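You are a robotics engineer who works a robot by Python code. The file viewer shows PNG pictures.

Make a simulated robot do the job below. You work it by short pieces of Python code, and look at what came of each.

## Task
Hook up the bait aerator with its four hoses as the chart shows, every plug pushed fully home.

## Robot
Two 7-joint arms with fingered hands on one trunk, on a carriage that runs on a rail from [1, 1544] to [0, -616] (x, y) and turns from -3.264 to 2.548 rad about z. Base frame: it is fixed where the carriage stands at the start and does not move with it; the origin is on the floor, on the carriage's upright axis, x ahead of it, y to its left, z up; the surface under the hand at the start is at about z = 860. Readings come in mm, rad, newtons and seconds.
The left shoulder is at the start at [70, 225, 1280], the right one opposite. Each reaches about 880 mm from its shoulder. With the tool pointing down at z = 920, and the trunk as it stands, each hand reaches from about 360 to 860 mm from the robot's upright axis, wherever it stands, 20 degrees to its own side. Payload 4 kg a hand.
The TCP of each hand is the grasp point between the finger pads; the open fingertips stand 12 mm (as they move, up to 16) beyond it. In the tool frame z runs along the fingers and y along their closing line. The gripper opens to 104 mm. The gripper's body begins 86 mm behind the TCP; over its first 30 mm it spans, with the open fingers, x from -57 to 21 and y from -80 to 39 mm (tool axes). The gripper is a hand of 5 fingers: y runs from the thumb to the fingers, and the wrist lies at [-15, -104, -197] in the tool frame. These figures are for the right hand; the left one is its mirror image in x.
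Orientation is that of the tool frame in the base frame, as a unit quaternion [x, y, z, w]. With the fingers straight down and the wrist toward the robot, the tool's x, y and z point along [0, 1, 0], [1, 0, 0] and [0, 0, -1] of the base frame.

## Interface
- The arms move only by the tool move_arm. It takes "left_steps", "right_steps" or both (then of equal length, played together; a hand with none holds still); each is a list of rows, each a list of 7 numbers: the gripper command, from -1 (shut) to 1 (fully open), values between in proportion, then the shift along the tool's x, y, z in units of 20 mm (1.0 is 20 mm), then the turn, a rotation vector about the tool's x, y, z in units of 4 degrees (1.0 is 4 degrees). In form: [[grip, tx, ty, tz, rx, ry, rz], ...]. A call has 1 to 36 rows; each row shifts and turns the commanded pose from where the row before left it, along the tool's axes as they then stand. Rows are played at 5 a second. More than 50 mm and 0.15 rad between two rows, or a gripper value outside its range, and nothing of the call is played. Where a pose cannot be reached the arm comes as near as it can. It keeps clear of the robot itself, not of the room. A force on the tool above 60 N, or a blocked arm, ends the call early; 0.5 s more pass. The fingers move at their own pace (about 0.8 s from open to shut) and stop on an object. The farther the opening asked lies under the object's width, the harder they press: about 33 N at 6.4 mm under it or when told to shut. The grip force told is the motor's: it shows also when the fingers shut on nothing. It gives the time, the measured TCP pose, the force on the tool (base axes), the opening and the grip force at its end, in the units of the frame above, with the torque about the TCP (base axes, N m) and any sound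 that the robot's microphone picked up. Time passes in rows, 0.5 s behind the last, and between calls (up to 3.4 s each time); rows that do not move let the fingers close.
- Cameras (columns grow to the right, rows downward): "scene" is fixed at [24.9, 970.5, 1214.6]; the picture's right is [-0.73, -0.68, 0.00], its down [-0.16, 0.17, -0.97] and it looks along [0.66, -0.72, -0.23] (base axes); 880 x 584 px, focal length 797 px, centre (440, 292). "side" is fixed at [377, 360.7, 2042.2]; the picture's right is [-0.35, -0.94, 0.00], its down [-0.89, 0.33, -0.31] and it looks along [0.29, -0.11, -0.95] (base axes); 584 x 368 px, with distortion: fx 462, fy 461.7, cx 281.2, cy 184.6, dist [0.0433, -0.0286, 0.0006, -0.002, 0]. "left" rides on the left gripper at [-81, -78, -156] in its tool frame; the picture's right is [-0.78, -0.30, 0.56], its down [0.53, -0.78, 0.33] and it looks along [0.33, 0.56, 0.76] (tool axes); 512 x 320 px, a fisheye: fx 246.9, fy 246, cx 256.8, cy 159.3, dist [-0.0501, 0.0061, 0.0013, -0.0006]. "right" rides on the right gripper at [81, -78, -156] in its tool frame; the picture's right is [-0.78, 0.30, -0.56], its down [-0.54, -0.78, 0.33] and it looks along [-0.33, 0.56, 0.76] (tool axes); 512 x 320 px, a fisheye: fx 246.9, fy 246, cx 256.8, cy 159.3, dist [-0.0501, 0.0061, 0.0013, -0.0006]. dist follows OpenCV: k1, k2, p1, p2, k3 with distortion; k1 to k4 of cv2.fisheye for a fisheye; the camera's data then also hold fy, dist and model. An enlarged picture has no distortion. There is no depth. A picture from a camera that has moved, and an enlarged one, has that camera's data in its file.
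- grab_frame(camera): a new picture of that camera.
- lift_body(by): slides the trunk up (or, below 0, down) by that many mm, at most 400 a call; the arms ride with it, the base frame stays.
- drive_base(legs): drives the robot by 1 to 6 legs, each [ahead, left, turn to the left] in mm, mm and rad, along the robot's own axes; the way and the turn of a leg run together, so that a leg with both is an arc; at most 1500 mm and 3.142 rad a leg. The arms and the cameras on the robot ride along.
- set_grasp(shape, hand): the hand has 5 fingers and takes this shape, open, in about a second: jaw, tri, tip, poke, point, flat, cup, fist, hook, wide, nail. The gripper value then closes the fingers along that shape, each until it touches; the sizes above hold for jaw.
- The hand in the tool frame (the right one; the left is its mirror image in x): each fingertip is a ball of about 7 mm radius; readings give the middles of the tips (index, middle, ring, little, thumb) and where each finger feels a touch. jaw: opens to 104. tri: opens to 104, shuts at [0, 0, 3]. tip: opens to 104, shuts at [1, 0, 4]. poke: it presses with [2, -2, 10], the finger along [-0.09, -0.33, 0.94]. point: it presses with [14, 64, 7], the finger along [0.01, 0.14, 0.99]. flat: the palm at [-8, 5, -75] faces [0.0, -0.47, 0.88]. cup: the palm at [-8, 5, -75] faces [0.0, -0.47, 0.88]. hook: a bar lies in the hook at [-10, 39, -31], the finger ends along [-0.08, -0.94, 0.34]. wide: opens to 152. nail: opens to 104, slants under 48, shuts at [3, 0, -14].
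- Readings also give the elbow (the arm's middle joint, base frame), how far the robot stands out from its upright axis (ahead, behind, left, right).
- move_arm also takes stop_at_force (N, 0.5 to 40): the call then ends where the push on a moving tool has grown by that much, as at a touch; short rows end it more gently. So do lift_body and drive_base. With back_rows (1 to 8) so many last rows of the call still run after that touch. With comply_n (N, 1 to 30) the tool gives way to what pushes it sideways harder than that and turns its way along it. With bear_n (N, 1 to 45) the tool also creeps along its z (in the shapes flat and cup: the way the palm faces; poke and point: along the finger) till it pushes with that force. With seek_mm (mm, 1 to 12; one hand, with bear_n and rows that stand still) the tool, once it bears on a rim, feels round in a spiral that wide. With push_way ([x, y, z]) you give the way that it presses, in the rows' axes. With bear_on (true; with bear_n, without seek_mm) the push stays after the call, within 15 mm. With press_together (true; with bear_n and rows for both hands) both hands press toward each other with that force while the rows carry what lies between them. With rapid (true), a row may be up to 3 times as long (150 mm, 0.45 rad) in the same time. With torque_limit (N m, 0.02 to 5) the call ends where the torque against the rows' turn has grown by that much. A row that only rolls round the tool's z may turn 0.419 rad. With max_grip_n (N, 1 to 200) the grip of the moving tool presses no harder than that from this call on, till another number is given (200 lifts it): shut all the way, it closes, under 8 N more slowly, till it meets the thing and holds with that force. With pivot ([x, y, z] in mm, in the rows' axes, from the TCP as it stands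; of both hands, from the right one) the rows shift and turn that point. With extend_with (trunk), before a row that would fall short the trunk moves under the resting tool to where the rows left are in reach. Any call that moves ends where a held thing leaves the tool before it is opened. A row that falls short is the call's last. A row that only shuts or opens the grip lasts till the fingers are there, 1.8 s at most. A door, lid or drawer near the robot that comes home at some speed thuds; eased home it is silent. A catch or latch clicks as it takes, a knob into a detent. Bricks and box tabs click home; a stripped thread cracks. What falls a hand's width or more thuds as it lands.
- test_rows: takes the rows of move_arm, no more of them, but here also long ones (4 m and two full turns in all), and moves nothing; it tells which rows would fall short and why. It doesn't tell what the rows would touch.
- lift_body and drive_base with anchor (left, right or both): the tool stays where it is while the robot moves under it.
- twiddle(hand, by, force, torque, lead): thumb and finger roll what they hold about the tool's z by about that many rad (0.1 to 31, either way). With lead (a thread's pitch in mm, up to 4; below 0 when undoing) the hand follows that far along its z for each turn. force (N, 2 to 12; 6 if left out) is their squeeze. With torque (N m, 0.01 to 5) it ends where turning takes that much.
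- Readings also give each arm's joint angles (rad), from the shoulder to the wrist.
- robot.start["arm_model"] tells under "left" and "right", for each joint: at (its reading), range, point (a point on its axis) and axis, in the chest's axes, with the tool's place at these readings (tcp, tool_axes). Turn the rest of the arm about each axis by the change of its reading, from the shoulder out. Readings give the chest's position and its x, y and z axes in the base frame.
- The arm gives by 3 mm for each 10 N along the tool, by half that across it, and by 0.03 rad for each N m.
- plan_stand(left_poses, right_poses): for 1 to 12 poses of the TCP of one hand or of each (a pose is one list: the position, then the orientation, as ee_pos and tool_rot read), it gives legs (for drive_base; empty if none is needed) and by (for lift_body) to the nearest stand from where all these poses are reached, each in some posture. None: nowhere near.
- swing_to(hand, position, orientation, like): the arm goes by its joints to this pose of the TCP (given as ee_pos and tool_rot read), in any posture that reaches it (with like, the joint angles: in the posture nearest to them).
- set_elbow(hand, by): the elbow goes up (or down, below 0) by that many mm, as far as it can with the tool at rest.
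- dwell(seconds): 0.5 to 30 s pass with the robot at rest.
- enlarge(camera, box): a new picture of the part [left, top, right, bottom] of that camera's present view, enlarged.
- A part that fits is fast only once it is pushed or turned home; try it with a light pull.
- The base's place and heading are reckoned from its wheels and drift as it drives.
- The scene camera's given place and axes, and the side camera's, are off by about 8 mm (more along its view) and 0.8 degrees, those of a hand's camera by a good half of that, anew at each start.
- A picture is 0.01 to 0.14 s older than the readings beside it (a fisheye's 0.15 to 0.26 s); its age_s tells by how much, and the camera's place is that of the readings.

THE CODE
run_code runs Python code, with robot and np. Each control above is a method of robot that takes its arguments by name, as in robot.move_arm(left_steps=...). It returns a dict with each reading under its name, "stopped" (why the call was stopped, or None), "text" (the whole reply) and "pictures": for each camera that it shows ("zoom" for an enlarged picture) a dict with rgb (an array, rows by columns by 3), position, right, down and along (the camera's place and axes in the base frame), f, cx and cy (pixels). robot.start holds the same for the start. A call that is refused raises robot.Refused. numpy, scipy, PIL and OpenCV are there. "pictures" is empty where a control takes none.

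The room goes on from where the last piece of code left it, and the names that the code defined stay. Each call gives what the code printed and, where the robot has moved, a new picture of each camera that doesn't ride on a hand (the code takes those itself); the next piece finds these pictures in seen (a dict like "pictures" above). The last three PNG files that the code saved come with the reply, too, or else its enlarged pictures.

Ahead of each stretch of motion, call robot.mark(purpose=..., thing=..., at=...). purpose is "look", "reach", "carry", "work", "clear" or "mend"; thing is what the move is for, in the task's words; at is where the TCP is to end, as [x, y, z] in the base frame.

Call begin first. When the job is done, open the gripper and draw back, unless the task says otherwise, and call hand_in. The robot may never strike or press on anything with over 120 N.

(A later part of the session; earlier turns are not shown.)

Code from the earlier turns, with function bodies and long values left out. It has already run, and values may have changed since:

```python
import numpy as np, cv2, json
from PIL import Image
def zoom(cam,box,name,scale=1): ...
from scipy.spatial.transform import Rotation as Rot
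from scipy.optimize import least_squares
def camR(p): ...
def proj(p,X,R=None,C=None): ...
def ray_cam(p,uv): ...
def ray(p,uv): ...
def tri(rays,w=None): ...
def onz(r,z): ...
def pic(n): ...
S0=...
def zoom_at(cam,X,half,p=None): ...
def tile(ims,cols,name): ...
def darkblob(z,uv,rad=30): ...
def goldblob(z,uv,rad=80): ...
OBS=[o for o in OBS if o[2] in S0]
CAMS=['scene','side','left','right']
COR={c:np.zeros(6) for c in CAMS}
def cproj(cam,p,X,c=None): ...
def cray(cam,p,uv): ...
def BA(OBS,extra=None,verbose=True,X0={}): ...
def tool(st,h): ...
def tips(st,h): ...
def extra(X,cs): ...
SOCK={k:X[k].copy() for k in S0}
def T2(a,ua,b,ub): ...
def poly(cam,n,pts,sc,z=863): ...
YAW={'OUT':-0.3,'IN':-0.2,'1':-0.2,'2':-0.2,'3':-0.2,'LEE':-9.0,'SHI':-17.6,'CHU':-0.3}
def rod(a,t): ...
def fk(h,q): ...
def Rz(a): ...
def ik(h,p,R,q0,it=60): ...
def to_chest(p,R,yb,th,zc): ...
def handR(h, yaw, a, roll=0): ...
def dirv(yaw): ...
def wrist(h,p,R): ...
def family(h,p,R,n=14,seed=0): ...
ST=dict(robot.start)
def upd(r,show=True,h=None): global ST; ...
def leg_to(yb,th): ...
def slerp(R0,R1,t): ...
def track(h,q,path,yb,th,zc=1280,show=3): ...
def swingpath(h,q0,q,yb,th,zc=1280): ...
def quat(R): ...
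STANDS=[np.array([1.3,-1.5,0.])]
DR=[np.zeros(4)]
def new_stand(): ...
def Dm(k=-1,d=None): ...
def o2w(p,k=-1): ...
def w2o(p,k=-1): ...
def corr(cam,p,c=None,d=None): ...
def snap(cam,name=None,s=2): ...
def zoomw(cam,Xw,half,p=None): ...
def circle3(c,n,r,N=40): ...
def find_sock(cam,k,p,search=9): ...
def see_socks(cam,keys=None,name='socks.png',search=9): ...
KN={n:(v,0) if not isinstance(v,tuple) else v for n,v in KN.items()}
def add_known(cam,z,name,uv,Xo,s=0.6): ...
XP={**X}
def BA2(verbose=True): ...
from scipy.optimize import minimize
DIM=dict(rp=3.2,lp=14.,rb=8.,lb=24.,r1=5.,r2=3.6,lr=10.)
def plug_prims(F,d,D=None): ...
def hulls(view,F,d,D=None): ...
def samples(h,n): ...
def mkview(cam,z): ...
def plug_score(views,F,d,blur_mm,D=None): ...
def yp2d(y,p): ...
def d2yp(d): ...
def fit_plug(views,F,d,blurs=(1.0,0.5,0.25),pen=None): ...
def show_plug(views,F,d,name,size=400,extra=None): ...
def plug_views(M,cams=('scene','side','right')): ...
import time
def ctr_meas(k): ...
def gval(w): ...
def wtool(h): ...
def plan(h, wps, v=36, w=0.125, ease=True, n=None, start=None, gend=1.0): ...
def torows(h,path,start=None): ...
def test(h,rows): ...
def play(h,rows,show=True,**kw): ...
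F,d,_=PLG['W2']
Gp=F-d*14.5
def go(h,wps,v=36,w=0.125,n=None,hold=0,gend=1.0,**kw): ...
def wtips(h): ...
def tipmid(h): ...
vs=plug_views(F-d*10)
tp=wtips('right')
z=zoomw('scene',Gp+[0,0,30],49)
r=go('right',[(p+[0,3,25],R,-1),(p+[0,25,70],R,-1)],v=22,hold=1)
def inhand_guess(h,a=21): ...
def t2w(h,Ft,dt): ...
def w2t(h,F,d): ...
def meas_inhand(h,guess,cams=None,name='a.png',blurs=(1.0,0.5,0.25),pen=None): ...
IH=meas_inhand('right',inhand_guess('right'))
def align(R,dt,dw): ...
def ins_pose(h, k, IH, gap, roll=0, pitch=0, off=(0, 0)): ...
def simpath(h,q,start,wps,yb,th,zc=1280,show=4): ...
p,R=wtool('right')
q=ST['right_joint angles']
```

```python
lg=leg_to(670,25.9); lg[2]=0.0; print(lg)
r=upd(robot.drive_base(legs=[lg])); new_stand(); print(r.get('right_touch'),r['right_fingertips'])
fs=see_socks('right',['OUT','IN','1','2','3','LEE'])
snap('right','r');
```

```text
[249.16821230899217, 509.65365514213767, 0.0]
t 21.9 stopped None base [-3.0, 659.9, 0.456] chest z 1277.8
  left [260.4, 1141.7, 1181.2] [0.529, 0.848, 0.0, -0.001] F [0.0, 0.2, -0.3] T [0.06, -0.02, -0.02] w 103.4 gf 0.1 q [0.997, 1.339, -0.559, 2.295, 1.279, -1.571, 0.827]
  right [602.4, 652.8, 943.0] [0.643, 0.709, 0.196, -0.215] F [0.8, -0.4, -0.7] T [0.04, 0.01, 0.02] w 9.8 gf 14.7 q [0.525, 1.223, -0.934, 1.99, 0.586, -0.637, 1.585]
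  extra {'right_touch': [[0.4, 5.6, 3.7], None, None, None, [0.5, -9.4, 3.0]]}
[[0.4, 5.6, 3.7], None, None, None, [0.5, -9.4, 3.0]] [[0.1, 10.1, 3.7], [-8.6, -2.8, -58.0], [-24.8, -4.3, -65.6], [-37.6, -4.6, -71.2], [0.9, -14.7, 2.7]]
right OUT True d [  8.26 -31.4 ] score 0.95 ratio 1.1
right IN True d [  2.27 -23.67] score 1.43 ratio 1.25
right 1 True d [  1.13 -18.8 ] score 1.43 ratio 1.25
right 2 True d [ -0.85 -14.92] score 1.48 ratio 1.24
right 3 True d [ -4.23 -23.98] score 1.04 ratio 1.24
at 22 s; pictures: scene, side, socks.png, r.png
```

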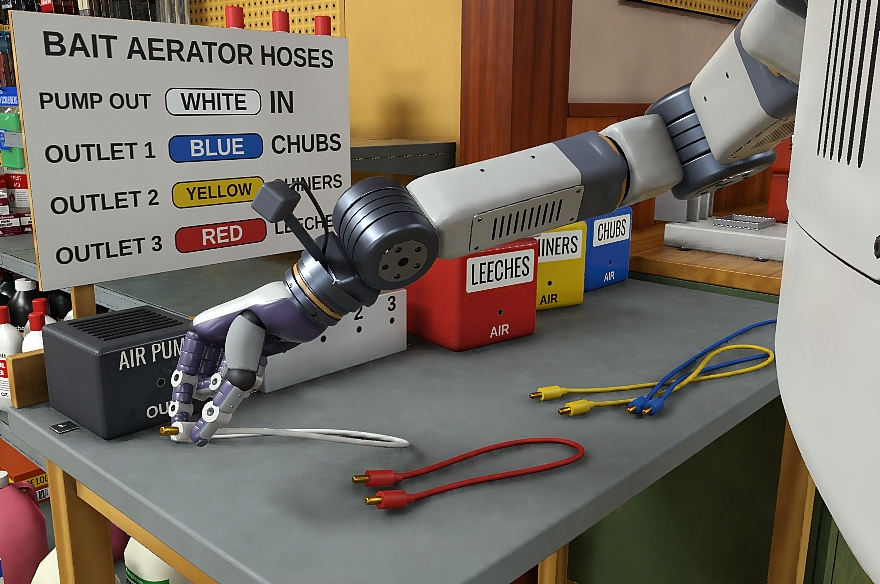

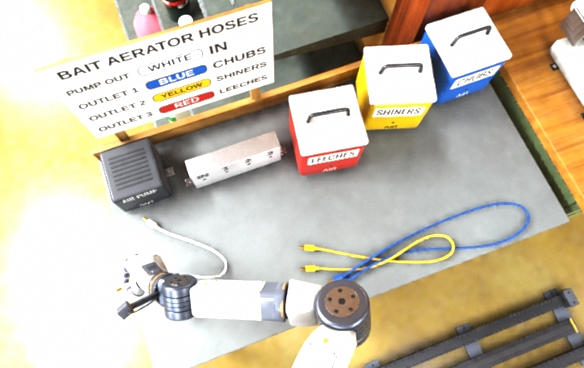

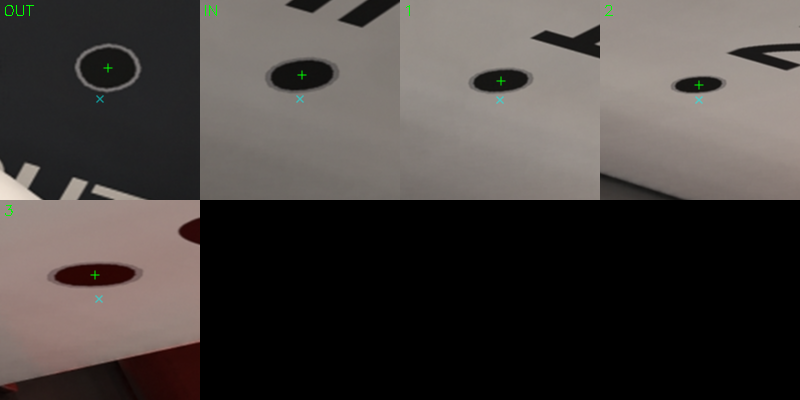

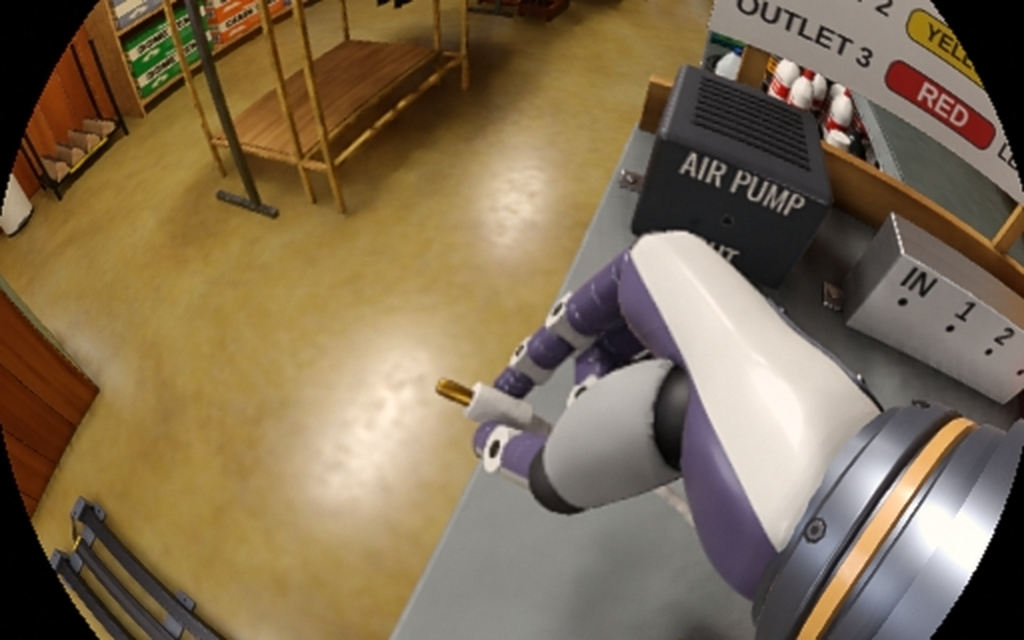

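```python
def add_socks(cam,fs):
    for k,f in fs.items():
        if f['ok']: OBS.append((cam,f['z'],k,f['uv']))
add_socks('right',fs); BA2()
IH=meas_inhand('right',IH)
zoom('side',[100,190,260,310],'d_w',1.6); zoom('scene',[130,370,430,480],'s_w');
```

```text
res right 0 Y2j [-1.29 -0.39 -0.07]
scene [-0.34  0.07 -0.47] [-6.17  6.6  15.97]
side [-0.32 -0.1  -0.17] [1.05 1.94 0.66]
left [ 0.21 -0.02  0.21] [-0.42  2.67 -4.64]
right [ 0.03  0.35 -0.62] [-1.68 -1.25 -3.51]
drift [(np.float64(-1.0), np.float64(1.3), np.float64(0.08), np.float64(1.1)), (np.float64(-3.7), np.float64(-0.2), np.float64(0.1), np.float64(-0.3))]
{'OUT': [796.3, 577.4, 910.8], 'IN': [796.7, 417.3, 910.7], '1': [796.9, 357.2, 910.7], '2': [797.2, 297.2, 910.7], '3': [797.3, 237.2, 910.7], 'LEE': [719.4, 98.5, 910.7], 'SHI': [777.1, -104.6, 910.6], 'CHU': [798.3, -330.9, 910.8]}
world F [594.02 670.96 945.59] yaw/pitch [95.02 19.77] score 0.299 | tool F [16.29 -2.99  7.44] d [0.97 0.01 0.24] tip [29.87 -2.83 10.84] a 14.0 side 0.6
d_w (372, 584, 3) {'position': array([ 377. ,  360.7, 2042.2]), 'right': array([-0.35, -0.94,  0.  ]), 'down': array([-0.89,  0.33, -0.31]), 'along': array([ 0.29, -0.11, -0.95]), 'f': 1436.6, 'cx': 604.0, 'cy': -16.5, 'age_s': 0.05}
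s_w (584, 880, 3) {'position': array([  24.9,  970.5, 1214.6]), 'right': array([-0.73, -0.68,  0.  ]), 'down': array([-0.16,  0.17, -0.97]), 'along': array([ 0.66, -0.72, -0.23]), 'f': 2338.0, 'cx': 909.3, 'cy': -98.1, 'age_s': 0.076}
at 22 s; pictures: a.png, d_w.png, s_w.png
```

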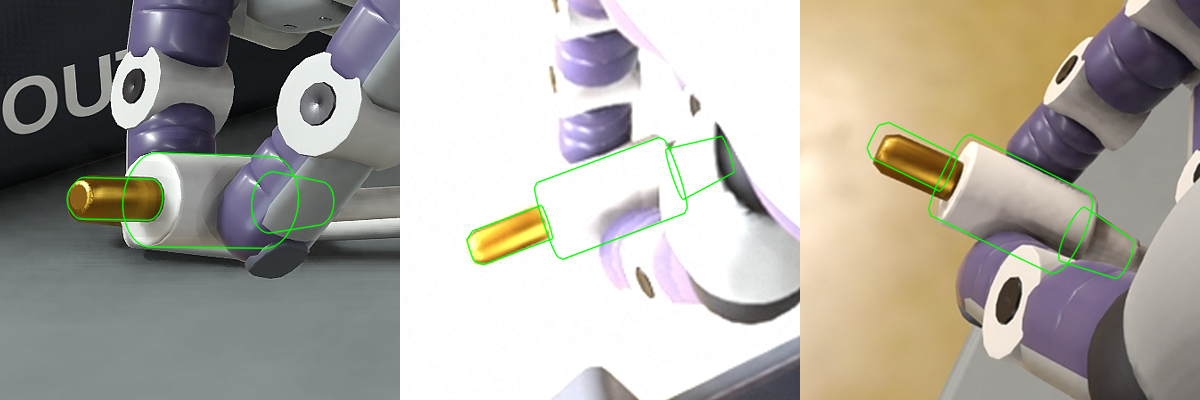

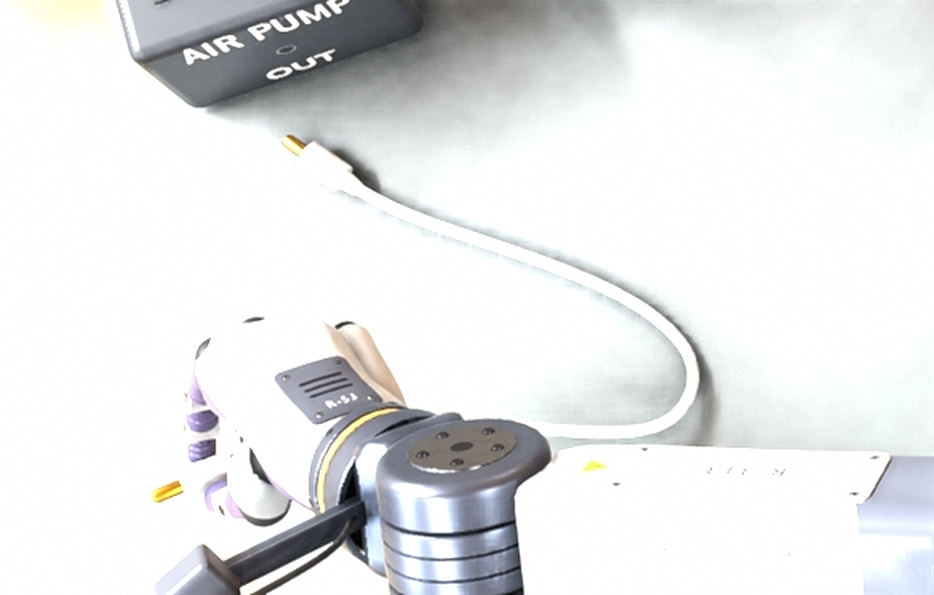

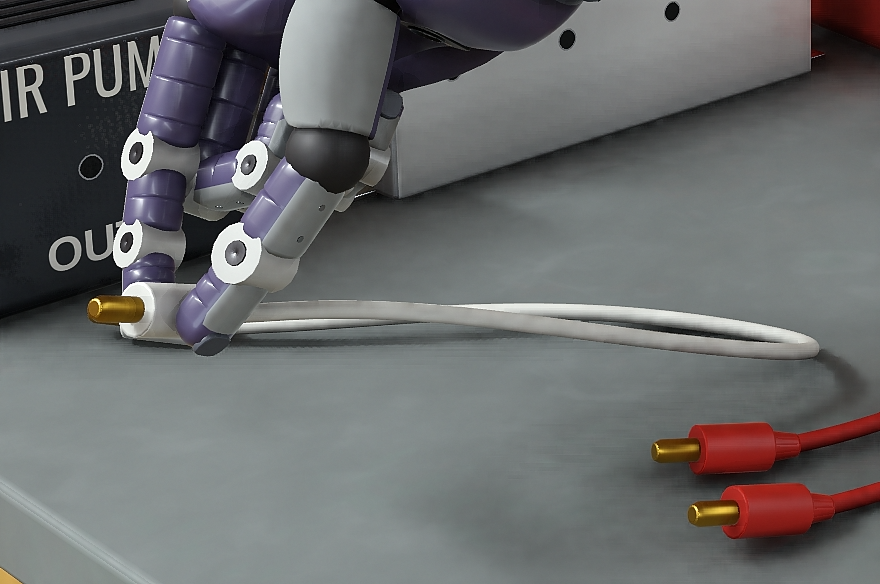

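```python
OBS=[o for o in OBS if not(o[0]=='right' and o[1].get('stand',0)==2)]
DR[2]=np.array([0,1.0,0.0015,0]); BA2(False); print(DR, SOCK['OUT'])
IH=(np.array([16.0,-3.2,7.2]),np.array([0.97,-0.02,0.245])/np.linalg.norm([0.97,-0.02,0.245]))
p,R=wtool('right'); p1,R1=ins_pose('right','OUT',IH,60,20,off=(0,4))
mid=(p*0.4+p1*0.6); mid[2]=945
r=go('right',[(mid,slerp(R,R1,0.72),-1),(p1,R1,-1)],v=25,w=0.12,hold=2)
fs=see_socks('right',['OUT','IN','1','2','3','LEE'])
snap('right','r');
```

```text
[array([0., 0., 0., 0.]), array([-1.48,  1.69,  0.  ,  0.67]), array([0.  , 1.69, 0.  , 0.  ])] [795.43 578.58 909.93]
t 26.0 stopped None base [-3.0, 660.0, 0.456] chest z 1279.2
  right [703.1, 575.5, 915.2] [0.977, -0.036, 0.122, -0.169] F [0.4, 0.5, -0.3] T [0.01, 0.0, 0.02] w 10.4 gf 14.8 q [0.749, 0.752, -0.726, 1.466, 0.628, -1.803, 2.539]
  extra {'left_mean force': [0.07, -0.07, 0.11], 'right_mean force': [0.49, 0.07, -0.25], 'right_touch': [[1.3, 5.7, 4.1], None, None, None, [0.9, -9.1, 2.3]], "right joints allow a turn about the tool's z of": [0.873, -6.283]}
  world [703.2  577.99 915.2 ] tips [[0.1, 10.1, 3.7], [0.2, -14.2, 1.9]]
right OUT True d [-54.45 -41.83] score 0.7 ratio 1.21
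right IN True d [-51.19 -38.22] score 0.93 ratio 1.41
at 27 s; pictures: scene, side, socks.png, r.png
```

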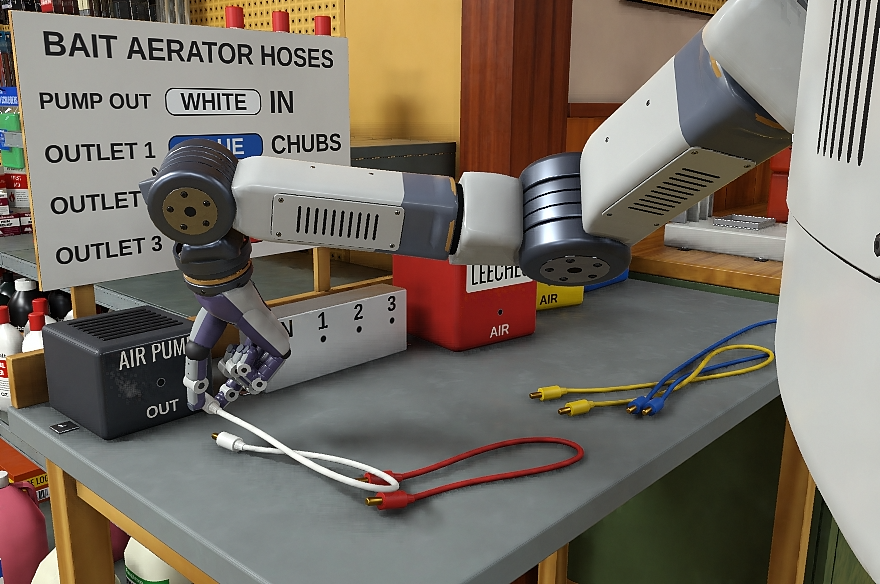

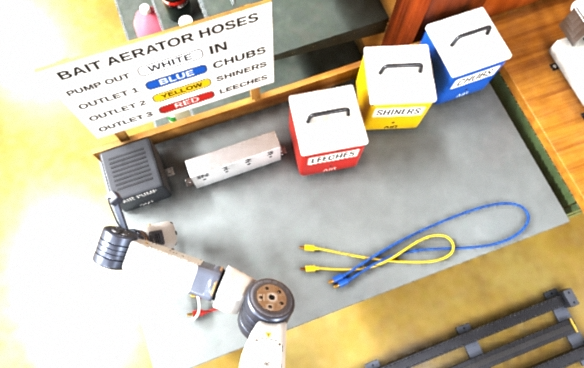

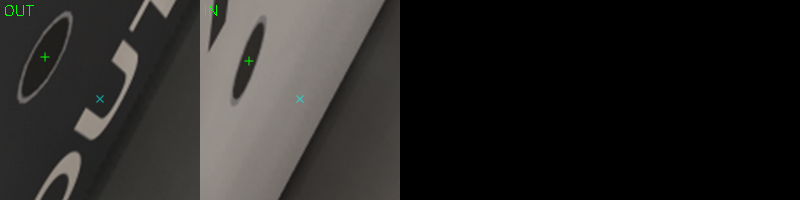

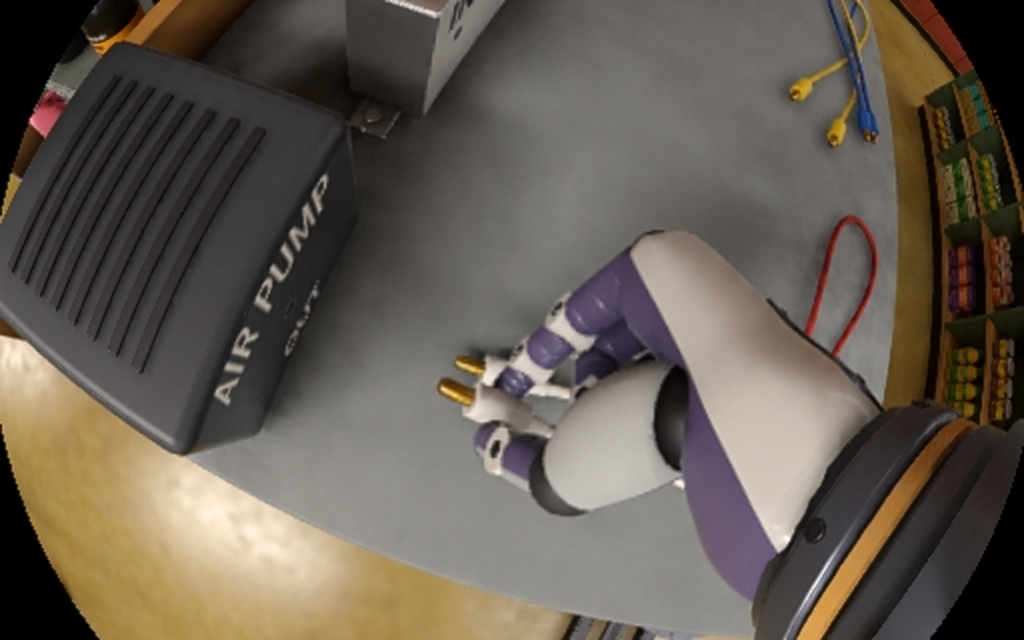

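```python
for k,f in fs.items():
    o,dd=cray('right',f['z'],f['uv']); v=SOCK[k]-o; print(k,'cam',o,'miss',dd*(v@dd)-v, f['z']['f'])
F,d=t2w('right',*IH); tp=wtips('right')
vs=plug_views(F-d*6); show_plug(vs,F,d,'a.png',450,extra=[(tp[0],7),(tp[4],7)])
z=zoomw('scene',F+[20,0,0],49); im=z['rgb'].copy()
for t in list(tp)+[SOCK['OUT']]:
    u,v=cproj('scene',z,t)[0]; cv2.circle(im,(int(u),int(v)),int(7*z['f']/((t-z['position'])@z['along'])),(0,255,0),1)
Image.fromarray(im).save('b.png')
print(ST['chest position'],ST['chest axes'],ST['robot x, y, heading'])
pp,RR,P,A=fk('right',ST['right_joint angles']); Cc=np.array(ST['chest axes']).T; print(Cc@pp+ST['chest position'],ST['right_ee_pos'])
```

```text
OUT cam [ 747.92  591.01 1104.7 ] miss [ 5.71 -1.42  1.68] 1910.0
IN cam [ 748.02  591.21 1104.6 ] miss [6.52 0.33 1.55] 1910.0
[-1.1, 662.9, 1279.2] [[0.8979, 0.4402, 0.0001], [-0.4402, 0.8979, 0.0], [-0.0001, 0.0, 1.0]] [-3.0, 660.0, 0.456]
[703.22 573.68 916.24] [703.1, 575.5, 915.2]
at 27 s; pictures: a.png, b.png
```

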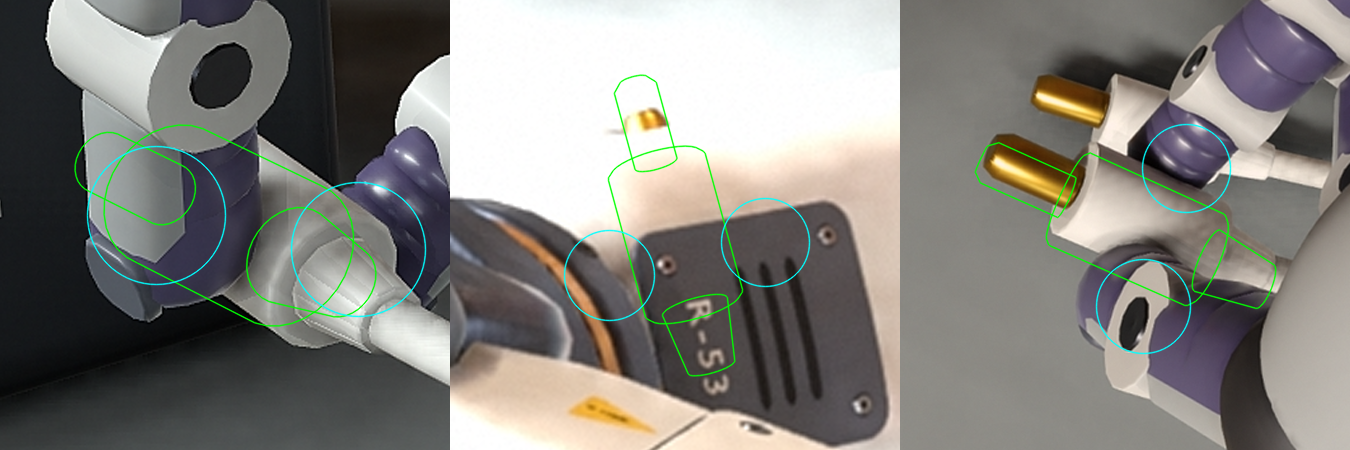

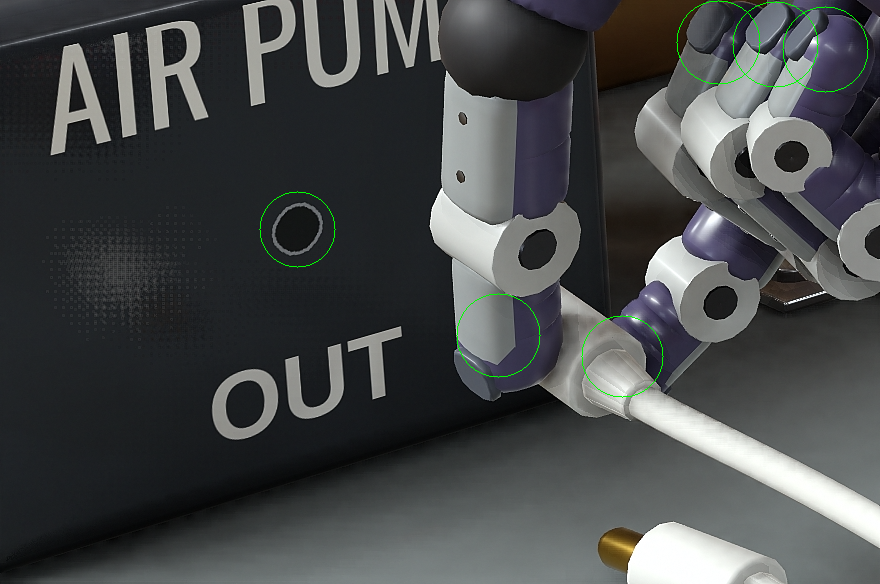

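```python
import inspect
def BA2(verbose=True):
    names=sorted({o[2] for o in OBS if o[2] not in KN}); nS=len(DR)
    init=[XP[n] if n in XP else tri([cray(o[0],o[1],o[3]) for o in OBS if o[2]==n])[0] for n in names]
    x0=np.concatenate([COR[c] for c in CAMS]+DR+init+[[909.6]]); o0=24+4*nS
    rc=np.array([ray_cam(o[1],o[3]) for o in OBS]); Rn=np.array([camR(o[1]) for o in OBS]); Cn=np.array([o[1]['position'] for o in OBS],float)
    ci=np.array([CAMS.index(o[0]) for o in OBS]); si=np.array([o[1].get('stand',0) if o[0] in('left','right') else 0 for o in OBS])
    sg=np.array([o[4] if len(o)>4 else ((0.25 if o[0] in('scene','side') else 0.4) if o[2] in S0 else 0.6) for o in OBS])
    idx={n:i for i,n in enumerate(names)}
    def res(x,show=False):
        cs=x[:24].reshape(4,6); ds=x[24:o0].reshape(nS,4).copy(); Xs=x[o0:-1].reshape(-1,3); zs=x[-1]
        d0=ds[0].copy(); ds[0]=0
        QT=[Dm(k,ds[k]) for k in range(nS)]; Q=np.array([q for q,t in QT]); T=np.array([t for q,t in QT])
        dR=Rot.from_rotvec(cs[:,:3]).as_matrix()
        C=Cn+np.einsum('nij,nj->ni',Rn,cs[ci,3:]); dd=np.einsum('nij,njk,nk->ni',Rn,dR[ci],rc)
        C=np.einsum('nij,nj->ni',Q[si],C)+T[si]; dd=np.einsum('nij,nj->ni',Q[si],dd)
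        P=np.array([Q[KN[o[2]][1]]@KN[o[2]][0]+T[KN[o[2]][1]] if o[2] in KN else Xs[idx[o[2]]] for o in OBS])
        v=P-C; e=v-dd*(v*dd).sum(1)[:,None]
        if show:
            for o,ee,s in zip(OBS,e,sg):
                if np.linalg.norm(ee)>2.2*s: print('res',o[0],o[1].get('stand',0),o[2],ee)
        r=[(e/sg[:,None]).ravel(),d0]
        for i,c in enumerate(CAMS):
            k=1 if i<2 else 0.55
            r.append(cs[i,:3]/(np.radians(0.8)*k/1.4)); r.append(cs[i,3:]/(np.array([5,5,12])*k))
        for k in range(1,nS):
            L=2+0.012*np.linalg.norm(STANDS[k]-STANDS[k-1])
            r.append([(ds[k,0]-ds[k-1,0])/L,(ds[k,1]-ds[k-1,1])/L,(ds[k,2]-ds[k-1,2])/0.008,ds[k,3]/0.5])
        for n in names:
            if n in('IN','1','2','3'): r.append([(Xs[idx[n],2]-zs)/0.15])
            if n in('OUT','LEE','SHI','CHU'): r.append([(Xs[idx[n],2]-zs)/0.4])
        return np.concatenate(r)
    s=least_squares(res,x0,loss='soft_l1',f_scale=2,x_scale='jac',max_nfev=40); x=s.x; res(x,verbose)
    for i,c in enumerate(CAMS): COR[c]=x[6*i:6*i+6].copy()
    for k in range(1,nS): DR[k]=x[24+4*k:28+4*k].copy()
    for n in names: XP[n]=x[o0+3*idx[n]:o0+3*idx[n]+3].copy()
    for k in SOCK: SOCK[k]=XP[k].copy()
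    if verbose:
        for c in CAMS: print(c,np.degrees(COR[c][:3]),COR[c][3:])
        print('drift',[np.array([d[0],d[1],np.degrees(d[2]),d[3]]).round(2).tolist() for d in DR[-3:]]); print({k:v.round(1).tolist() for k,v in SOCK.items()})
add_socks('right',fs); BA2()
Ft,dt=IH; IH=meas_inhand('right',(Ft+[0,1.5,0],dt),cams=('scene','right'))
F,d=t2w('right',*IH); tp=wtips('right')
vs=plug_views(F-d*6); show_plug(vs,F,d,'a.png',450,extra=[(tp[0],7),(tp[4],7)]);
```

```text
scene [-0.39  0.04 -0.58] [-5.74  6.6  13.6 ]
side [-0.35 -0.05 -0.25] [-0.33  2.4  -1.04]
left [0.13 0.02 0.18] [-0.78  3.39 -5.29]
right [-0.01  0.3  -0.71] [-1.54 -1.47 -4.06]
drift [[0.0, 0.0, 0.0, 0.0], [-1.66, 1.88, 0.05, 0.61], [-6.32, 6.17, -0.14, 0.08]]
{'OUT': [795.2, 578.7, 909.7], 'IN': [795.9, 418.4, 909.8], '1': [796.2, 358.2, 909.8], '2': [796.5, 298.1, 909.8], '3': [796.8, 238.0, 909.7], 'LEE': [718.9, 98.9, 909.9], 'SHI': [776.9, -104.6, 909.7], 'CHU': [798.9, -332.1, 909.9]}
world F [712.7  581.54 914.29] yaw/pitch [-1.    3.38] score 0.271 | tool F [15.2  -1.67  5.47] d [ 0.98 -0.04  0.19] tip [28.93 -2.16  8.16] a 11.1 side -2.0
at 27 s; pictures: a.png
```

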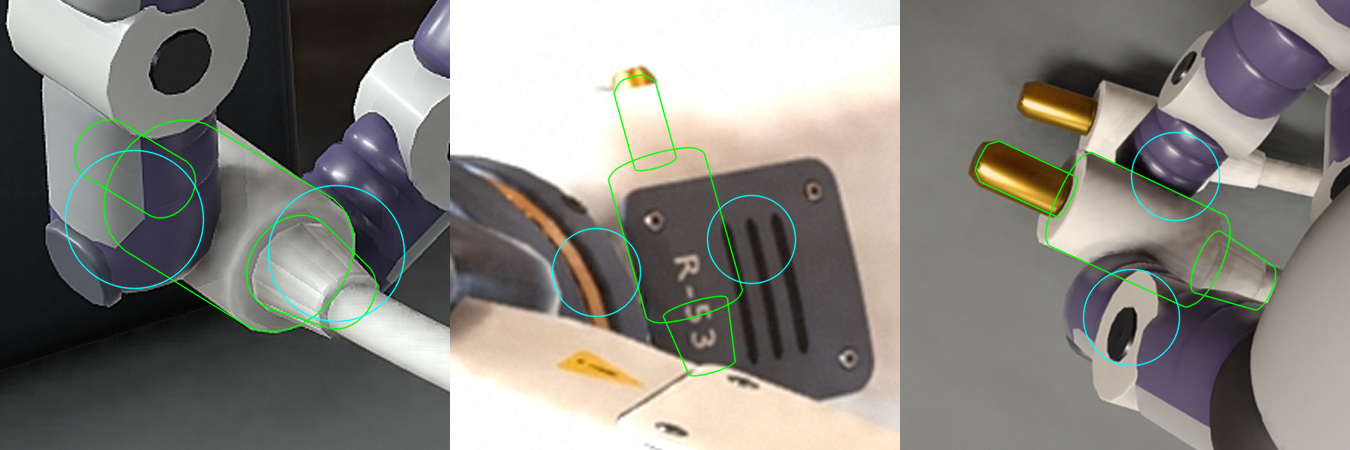

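```python
def plug_edges(F,d,C):
    # visible edge samples (3D point, 3D tangent) of the plug as seen from C
    D=DIM; v=C-F; s_c=v@d; w=v-d*s_c; dist=np.linalg.norm(w); w/=dist; n=np.cross(d,w); P=[];T=[]
    def line(s0,r0,s1,r1,N):
        t=np.linspace(0.06,0.94,N)[:,None]
        for sg in(1,-1):
            u=sg*n*np.sqrt(1-(r0/dist)**2)+w*r0/dist; a=F+d*s0+u*r0; b=F+d*s1+u*r1; P.append(a+(b-a)*t); T.append(np.tile((b-a)/np.linalg.norm(b-a),(N,1)))
    def arc(s,r,a0,a1,N):
        t=np.radians(np.linspace(a0,a1,N))[:,None]; P.append(F+d*s+r*(np.cos(t)*w+np.sin(t)*n)); T.append(-np.sin(t)*w+np.cos(t)*n)
    line(0,D['rp'],D['lp']-1.3,D['rp'],12); line(-D['lb'],D['rb'],0,D['rb'],14); line(-D['lb']-D['lr'],D['r2'],-D['lb'],D['r1'],4)
    arc(-0.2,D['rb']-.2,-80,80,12); arc(-D['lb']+.2,D['rb']-.2,-80,80,12); arc(-D['lb']-D['lr'],D['r2'],-70,70,4)
    if s_c>0: arc(-0.2,D['rb']-.2,100,260,12); arc(0,D['rp'],-75,75,7); arc(D['lp'],D['rp']-1.1,110,250,7)
    else: arc(D['lp'],D['rp']-1.1,-70,70,7)
    if s_c<-D['lb']: arc(-D['lb']+.2,D['rb']-.2,100,260,12)
    P=np.vstack(P);T=np.vstack(T)
    # drop what the plug's own parts hide
    u=C-P; u/=np.linalg.norm(u,axis=1)[:,None]; Q=P[:,None]+u[:,None]*np.arange(1.5,40,1.5)[None,:,None]-F; s=Q@d; r=np.linalg.norm(Q-s[...,None]*d,axis=2)
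    rr=np.where(s>D['lp'],0,np.where(s>0,D['rp'],np.where(s>-D['lb'],D['rb'],np.where(s>-D['lb']-D['lr'],4,2.3))))
    vis=~(r<rr-0.35).any(1); return P[vis],T[vis]
def mkview(cam,z):
    R,C=corr(cam,z); lab=cv2.cvtColor(z['rgb'].astype(np.float32)/255,cv2.COLOR_RGB2Lab)
    hsv=cv2.cvtColor(z['rgb'],cv2.COLOR_RGB2HSV); lab[...,0]*=0.7
    return (z,R,C,lab,{})
def bil(im,p):
    return cv2.remap(im,p[:,0].astype(np.float32)[None],p[:,1].astype(np.float32)[None],cv2.INTER_LINEAR,borderMode=cv2.BORDER_REPLICATE)[0]
def plug_score(views,F,d,blur_mm,D=None):
    tot=0
    for v in views:
        z,R,C,lab,cache=v
        if blur_mm not in cache:
            ppm=z['f']/((F-C)@R)[2]; sg=max(0.8,blur_mm*ppm); cache[blur_mm]=(cv2.GaussianBlur(lab,(0,0),sg),sg)
        im,sg=cache[blur_mm]; P,T=plug_edges(F,d,C); n=len(P); uv=proj(z,np.vstack([P,P+T*0.1]),R,C)-.5; p=uv[:n]; t=uv[n:]-p; t/=np.linalg.norm(t,axis=1)[:,None]+1e-9; nn=t[:,::-1]*[1,-1]
        val=bil(im,np.vstack([p+nn*sg,p-nn*sg,p+t*sg,p-t*sg])); g=np.linalg.norm(val[:n]-val[n:2*n],axis=1); g2=np.linalg.norm(val[2*n:3*n]-val[3*n:],axis=1)
        g=np.maximum(g-g2,0); tot+=(g/(g+12)).mean()
    return tot/len(views)
def fit_plug(views,F,d,blurs=(1.0,0.5,0.25),pen=None,starts=5,spread=1.2):
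    def un(x): dd=yp2d(*(x[3:]*3)); return x[:3]+dd*4,dd
    x0=np.r_[F-d*4,d2yp(d)/3]; rs=np.random.RandomState(1); res=[]
    for i in range(starts):
        x=x0+(rs.randn(5)*spread if i else 0)
        for b in blurs:
            f=lambda x:-plug_score(views,*un(x),b)+(pen(*un(x)) if pen else 0)
            s=minimize(f,x,method='Nelder-Mead',options=dict(initial_simplex=np.vstack([x,x+np.eye(5)*b*1.3]),xatol=0.03,fatol=2e-4,maxfev=220)); x=s.x
        res.append((s.fun,x))
    res.sort(key=lambda a:a[0]); global LASTFIT; LASTFIT=res
    return (*un(res[0][1]),-res[0][0])
def show_plug(views,F,d,name,size=400,extra=None):
    ims=[]
    for v in views:
        im=v[0]['rgb'].copy(); c=np.vstack(hulls(v,F,d)); ctr=(c.min(0)+c.max(0))/2; w=int(max(np.ptp(c,axis=0))*1.4)
        sc=size/w; A=np.array([[sc,0,size/2-ctr[0]*sc],[0,sc,size/2-ctr[1]*sc]]); im=cv2.warpAffine(im,A,(size,size),flags=cv2.INTER_CUBIC)
        for u in (proj(v[0],plug_edges(F,d,v[2])[0],v[1],v[2])-.5-ctr)*sc+size/2: cv2.circle(im,(int(round(u[0]*8)),int(round(u[1]*8))),10,(0,255,0),-1,cv2.LINE_AA,3)
        for P,r in (extra or []):
            u=(proj(v[0],P,v[1],v[2])[0]-.5-ctr)*sc+size/2; cv2.circle(im,(int(u[0]),int(u[1])),max(2,int(r*sc*v[0]['f']/((P-v[2])@v[1])[2])),(0,255,255),1,cv2.LINE_AA)
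        ims.append(im)
    if name: tile(ims,len(ims),name)
    return ims
t0=time.time()
IH2=meas_inhand('right',IH,cams=('scene','right'),name='a.png',blurs=(0.7,0.35,0.2)); print([(round(a,3),b[:3].round(1).tolist(),(b[3:]*3).round(1).tolist()) for a,b in LASTFIT])
IH3=meas_inhand('right',IH2,cams=('right',),name='b.png',blurs=(0.5,0.2)); print([(round(a,3),b[:3].round(1).tolist(),(b[3:]*3).round(1).tolist()) for a,b in LASTFIT]); print(time.time()-t0)
```

```text
world F [713.81 581.65 915.57] yaw/pitch [0.51 7.82] score 0.27 | tool F [16.55 -2.24  4.62] d [ 0.99 -0.09  0.13] tip [30.38 -3.44  6.41] a 7.4 side -4.9
[(np.float64(-0.27), [709.8, 581.6, 915.0], [0.5, 7.8]), (np.float64(-0.269), [709.8, 581.5, 914.9], [0.5, 7.8]), (np.float64(-0.269), [709.9, 581.5, 914.9], [0.2, 7.8]), (np.float64(-0.217), [710.0, 579.2, 912.9], [-2.6, 5.5]), (np.float64(-0.142), [708.8, 584.6, 912.7], [2.4, -5.0])]
world F [713.68 581.58 913.98] yaw/pitch [-0.02  8.96] score 0.35 | tool F [16.07 -1.63  6.02] d [ 0.99 -0.08  0.11] tip [29.94 -2.8   7.51] a 6.1 side -4.8
[(np.float64(-0.35), [709.7, 581.6, 913.4], [-0.0, 9.0]), (np.float64(-0.35), [709.8, 581.6, 913.8], [0.0, 9.0]), (np.float64(-0.35), [709.8, 581.6, 913.9], [-0.1, 9.0]), (np.float64(-0.172), [709.2, 585.3, 914.1], [1.2, -4.5]), (np.float64(-0.144), [711.0, 579.0, 915.4], [-0.2, 13.9])]
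12.509190082550049
at 27 s; pictures: a.png, b.png
```

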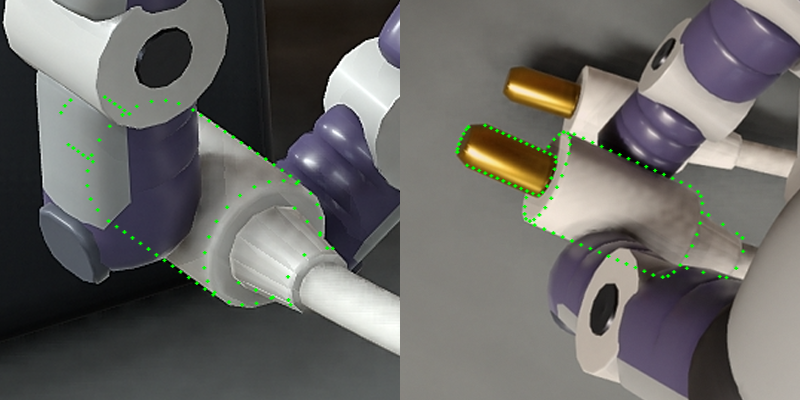

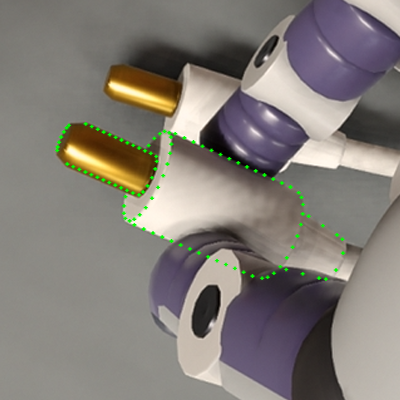

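```python
IH=IH2
def tipw(h,IH): F,d=t2w(h,*IH); return F+14*d
def rel(k,P): 
    n=dirv(YAW[k]); v=P-SOCK[k]; return np.array([-(v@n),v@np.cross([0,0,1.],n),v[2]])   # gap, left, up
p,R=wtool('right'); dl=SOCK['OUT']-dirv(YAW['OUT'])*6-tipw('right',IH); print(dl)
r=go('right',[(p+dl,R,-1)],v=18,hold=1)
IH=meas_inhand('right',IH,cams=('scene','right'),name='a.png',blurs=(0.7,0.35,0.2)); print([(round(a,3),b[:3].round(1).tolist(),(b[3:]*3).round(1).tolist()) for a,b in LASTFIT])
print('tip rel',rel('OUT',tipw('right',IH)))
z=zoomw('scene',SOCK['OUT']-[25,0,5],49); Image.fromarray(z['rgb']).save('b.png'); snap('right','r');
```

```text
[61.52 -3.   -7.77]
t 27.9 stopped None base [-3.0, 660.0, 0.456] chest z 1279.2
  right [763.9, 570.2, 907.7] [0.977, -0.034, 0.122, -0.169] F [-0.7, 0.0, 0.6] T [0.0, -0.05, 0.02] w 10.4 gf 15.1 q [0.869, 0.66, -0.747, 1.154, 0.583, -1.686, 2.386]
  extra {'right_touch': [[1.4, 5.9, 4.1], None, None, None, [0.1, -9.3, 2.6]], "right joints allow a turn about the tool's z of": [1.047, -3.84]}
  world [757.36 574.5  907.78] tips [[0.1, 10.1, 3.7], [1.0, -13.9, 2.8]]
world F [772.56 576.53 906.97] yaw/pitch [-2.69  9.35] score 0.274 | tool F [14.31 -2.05  5.22] d [ 1.   -0.04  0.08] tip [28.25 -2.6   6.39] a 4.8 side -2.2
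[(np.float64(-0.274), [768.6, 576.7, 906.3], [-2.7, 9.4]), (np.float64(-0.274), [768.6, 576.7, 906.2], [-2.8, 8.7]), (np.float64(-0.266), [768.9, 576.9, 906.8], [-2.0, 11.0]), (np.float64(-0.264), [768.5, 576.9, 906.4], [-4.1, 7.6]), (np.float64(-0.167), [774.8, 574.1, 904.6], [-2.1, 10.5])]
tip rel [ 8.82 -2.9  -0.47]
at 29 s; pictures: scene, side, a.png, b.png, r.png
```

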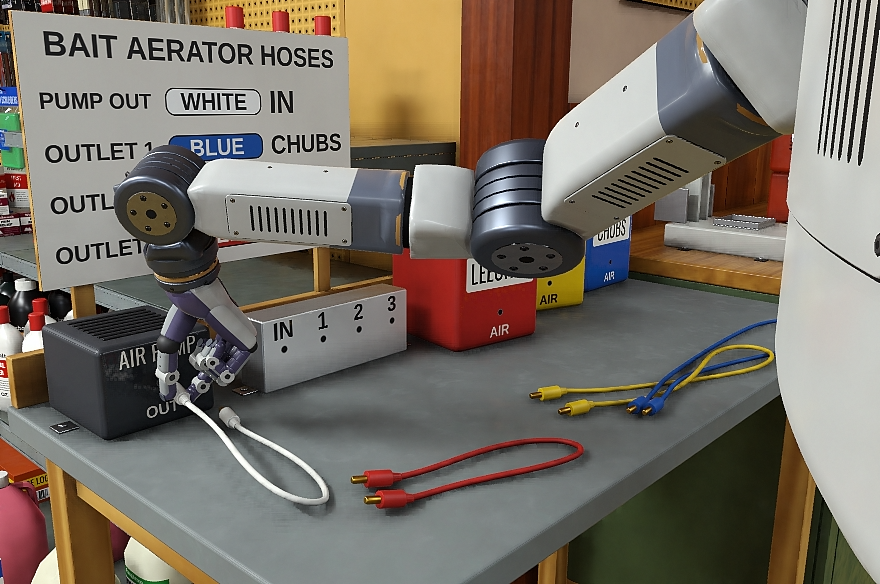

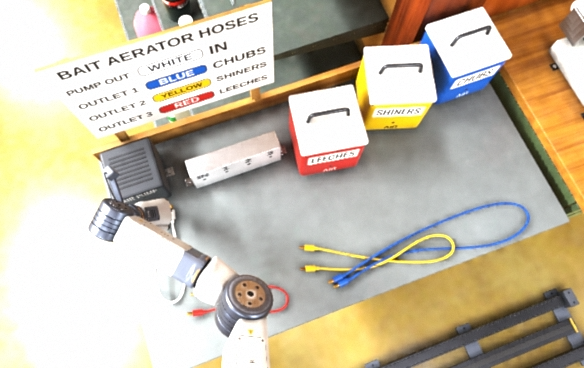

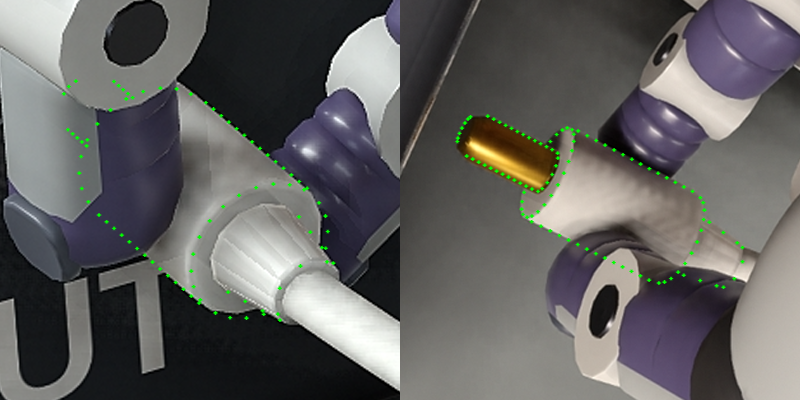

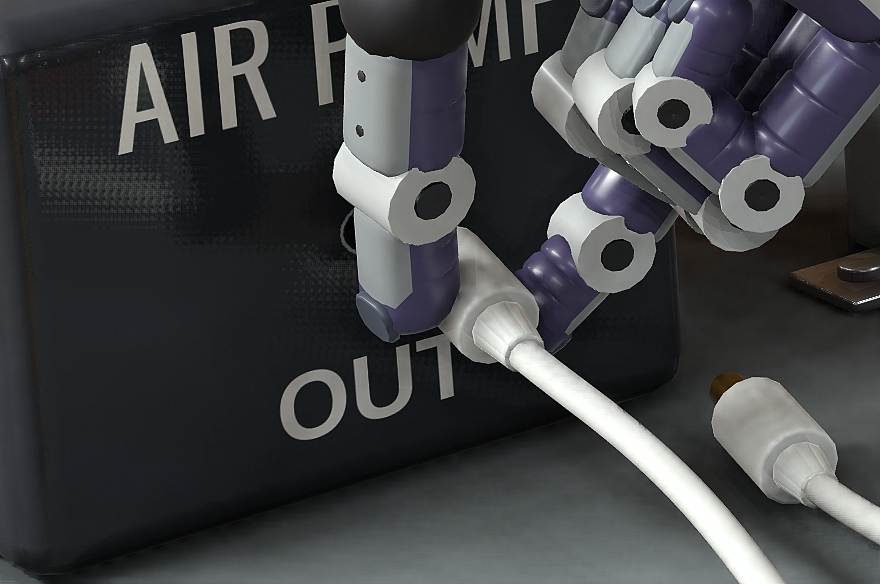

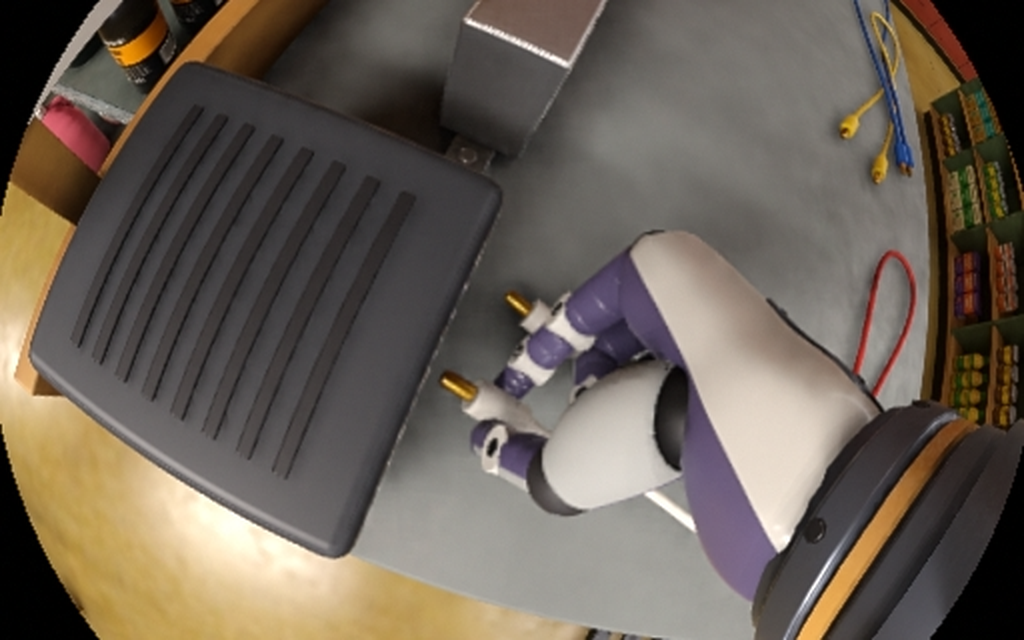

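```python
def sv(k,g,l,u): n=dirv(YAW[k]); return -n*g+np.cross([0,0,1.],n)*l+np.array([0,0,u])
robot.mark(purpose='work',thing='white hose plug into PUMP OUT',at=[786,573,912])
p,R=wtool('right'); dl=SOCK['OUT']+sv('OUT',2,0,-0.2)-tipw('right',IH); print(dl)
r=go('right',[(p+dl,R,-1)],n=2,hold=1)
print('tip rel (dead reckoning)',rel('OUT',tipw('right',IH)))
IH=meas_inhand('right',IH,cams=('scene','right'),name='a.png',blurs=(0.5,0.2)); print([(round(a,3),b[:3].round(1).tolist(),(b[3:]*3).round(1).tolist()) for a,b in LASTFIT])
print('tip rel',rel('OUT',tipw('right',IH)))
```

```text
[6.83 2.87 0.27]
t 29.7 stopped None base [-3.0, 660.0, 0.456] chest z 1279.1
  right [769.8, 573.1, 907.1] [0.977, -0.035, 0.122, -0.169] F [0.7, -0.5, -1.0] T [0.01, -0.02, -0.03] w 10.3 gf 14.8 q [0.892, 0.639, -0.75, 1.107, 0.572, -1.674, 2.37]
  extra {'right_touch': [[1.5, 6.9, 4.4], None, None, None, [2.4, -9.5, 3.3]], "right joints allow a turn about the tool's z of": [0.873, -3.665]}
  world [763.26 577.39 907.18] tips [[0.1, 10.1, 3.7], [1.9, -13.9, 2.0]]
tip rel (dead reckoning) [ 2.92 -0.04 -1.07]
world F [780.18 578.35 906.43] yaw/pitch [-10.96   6.13] score 0.265 | tool F [16.09 -1.15  5.24] d [0.99 0.11 0.09] tip [29.95  0.43  6.46] a 5.0 side 6.5
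[(np.float64(-0.265), [776.3, 579.1, 906.0], [-11.0, 6.1]), (np.float64(-0.265), [776.5, 579.2, 906.4], [-10.4, 7.9]), (np.float64(-0.264), [776.5, 579.2, 906.4], [-10.4, 7.7]), (np.float64(-0.245), [776.9, 579.1, 906.6], [-8.5, 11.2]), (np.float64(-0.196), [775.4, 580.0, 907.6], [-10.7, 8.3])]
tip rel [ 1.33 -3.05 -1.78]
at 30 s; pictures: scene, side, a.png
```

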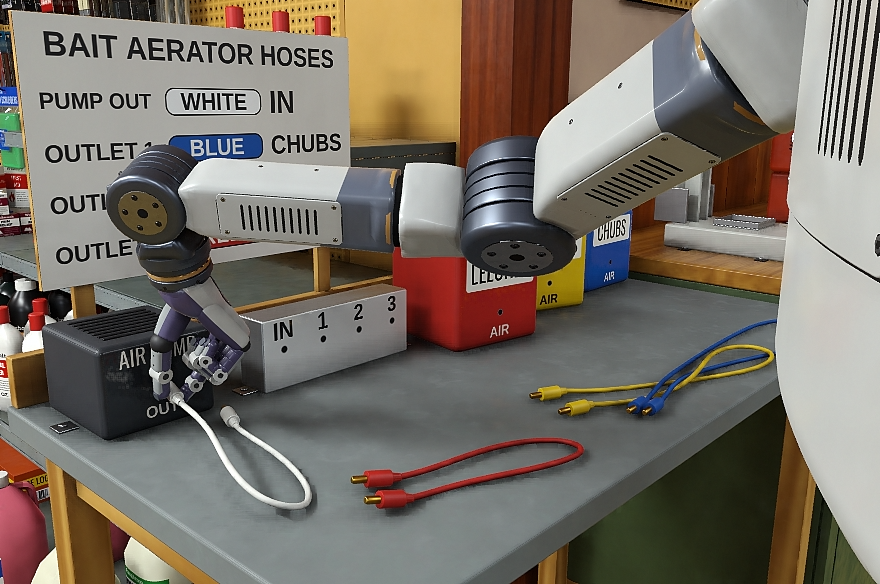

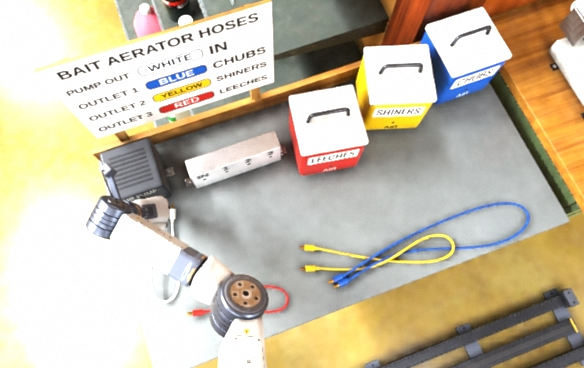

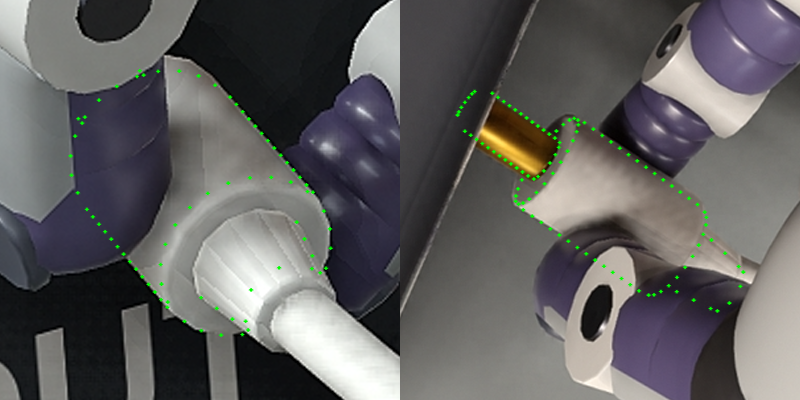

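```python
r=upd(robot.dwell(seconds=1.0),h='right'); print(r['right_fingertips'])
IH=meas_inhand('right',IH,cams=('scene','right'),name='a.png',blurs=(0.7,0.4,0.2)); print([(round(a,3),b[:3].round(1).tolist(),(b[3:]*3).round(1).tolist()) for a,b in LASTFIT])
print('tip rel',rel('OUT',tipw('right',IH)))
z=zoomw('scene',SOCK['OUT']-[25,0,5],49); Image.fromarray(z['rgb']).save('b.png')
z=zoomw('right',SOCK['OUT']-[20,0,0],40); Image.fromarray(z['rgb']).resize((800,800),Image.LANCZOS).save('c.png')
```

```text
t 34.0 stopped None base [-3.0, 660.0, 0.456] chest z 1279.2
  right [769.7, 573.0, 907.1] [0.977, -0.035, 0.122, -0.169] F [0.3, -0.9, 0.1] T [0.01, -0.02, 0.02] w 9.3 gf 15.2 q [0.892, 0.639, -0.75, 1.108, 0.572, -1.672, 2.372]
  extra {'left_mean force': [0.38, 0.04, 0.14], 'right_mean force': [-0.08, 0.03, -0.18], 'right_touch': [[1.0, 5.5, 3.0], None, None, None, [0.8, -9.3, 3.0]]}
[[0.1, 10.1, 3.7], [-9.2, -2.3, -59.7], [-24.8, -4.3, -65.6], [-37.6, -4.6, -71.2], [0.9, -14.1, 1.6]]
world F [778.65 579.22 907.03] yaw/pitch [-11.23   8.49] score 0.237 | tool F [14.73 -2.22  4.65] d [0.99 0.1  0.05] tip [28.64 -0.79  5.3 ] a 2.7 side 5.9
[(np.float64(-0.237), [774.8, 580.0, 906.4], [-11.2, 8.5]), (np.float64(-0.237), [774.8, 580.0, 906.5], [-11.2, 8.5]), (np.float64(-0.237), [774.8, 580.0, 906.5], [-11.2, 8.5]), (np.float64(-0.236), [774.8, 580.0, 906.5], [-11.2, 8.4]), (np.float64(-0.236), [774.7, 580.0, 906.5], [-11.3, 8.5])]
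tip rel [ 2.96 -2.24 -0.61]
at 34 s; pictures: scene, side, a.png, b.png, c.png
```

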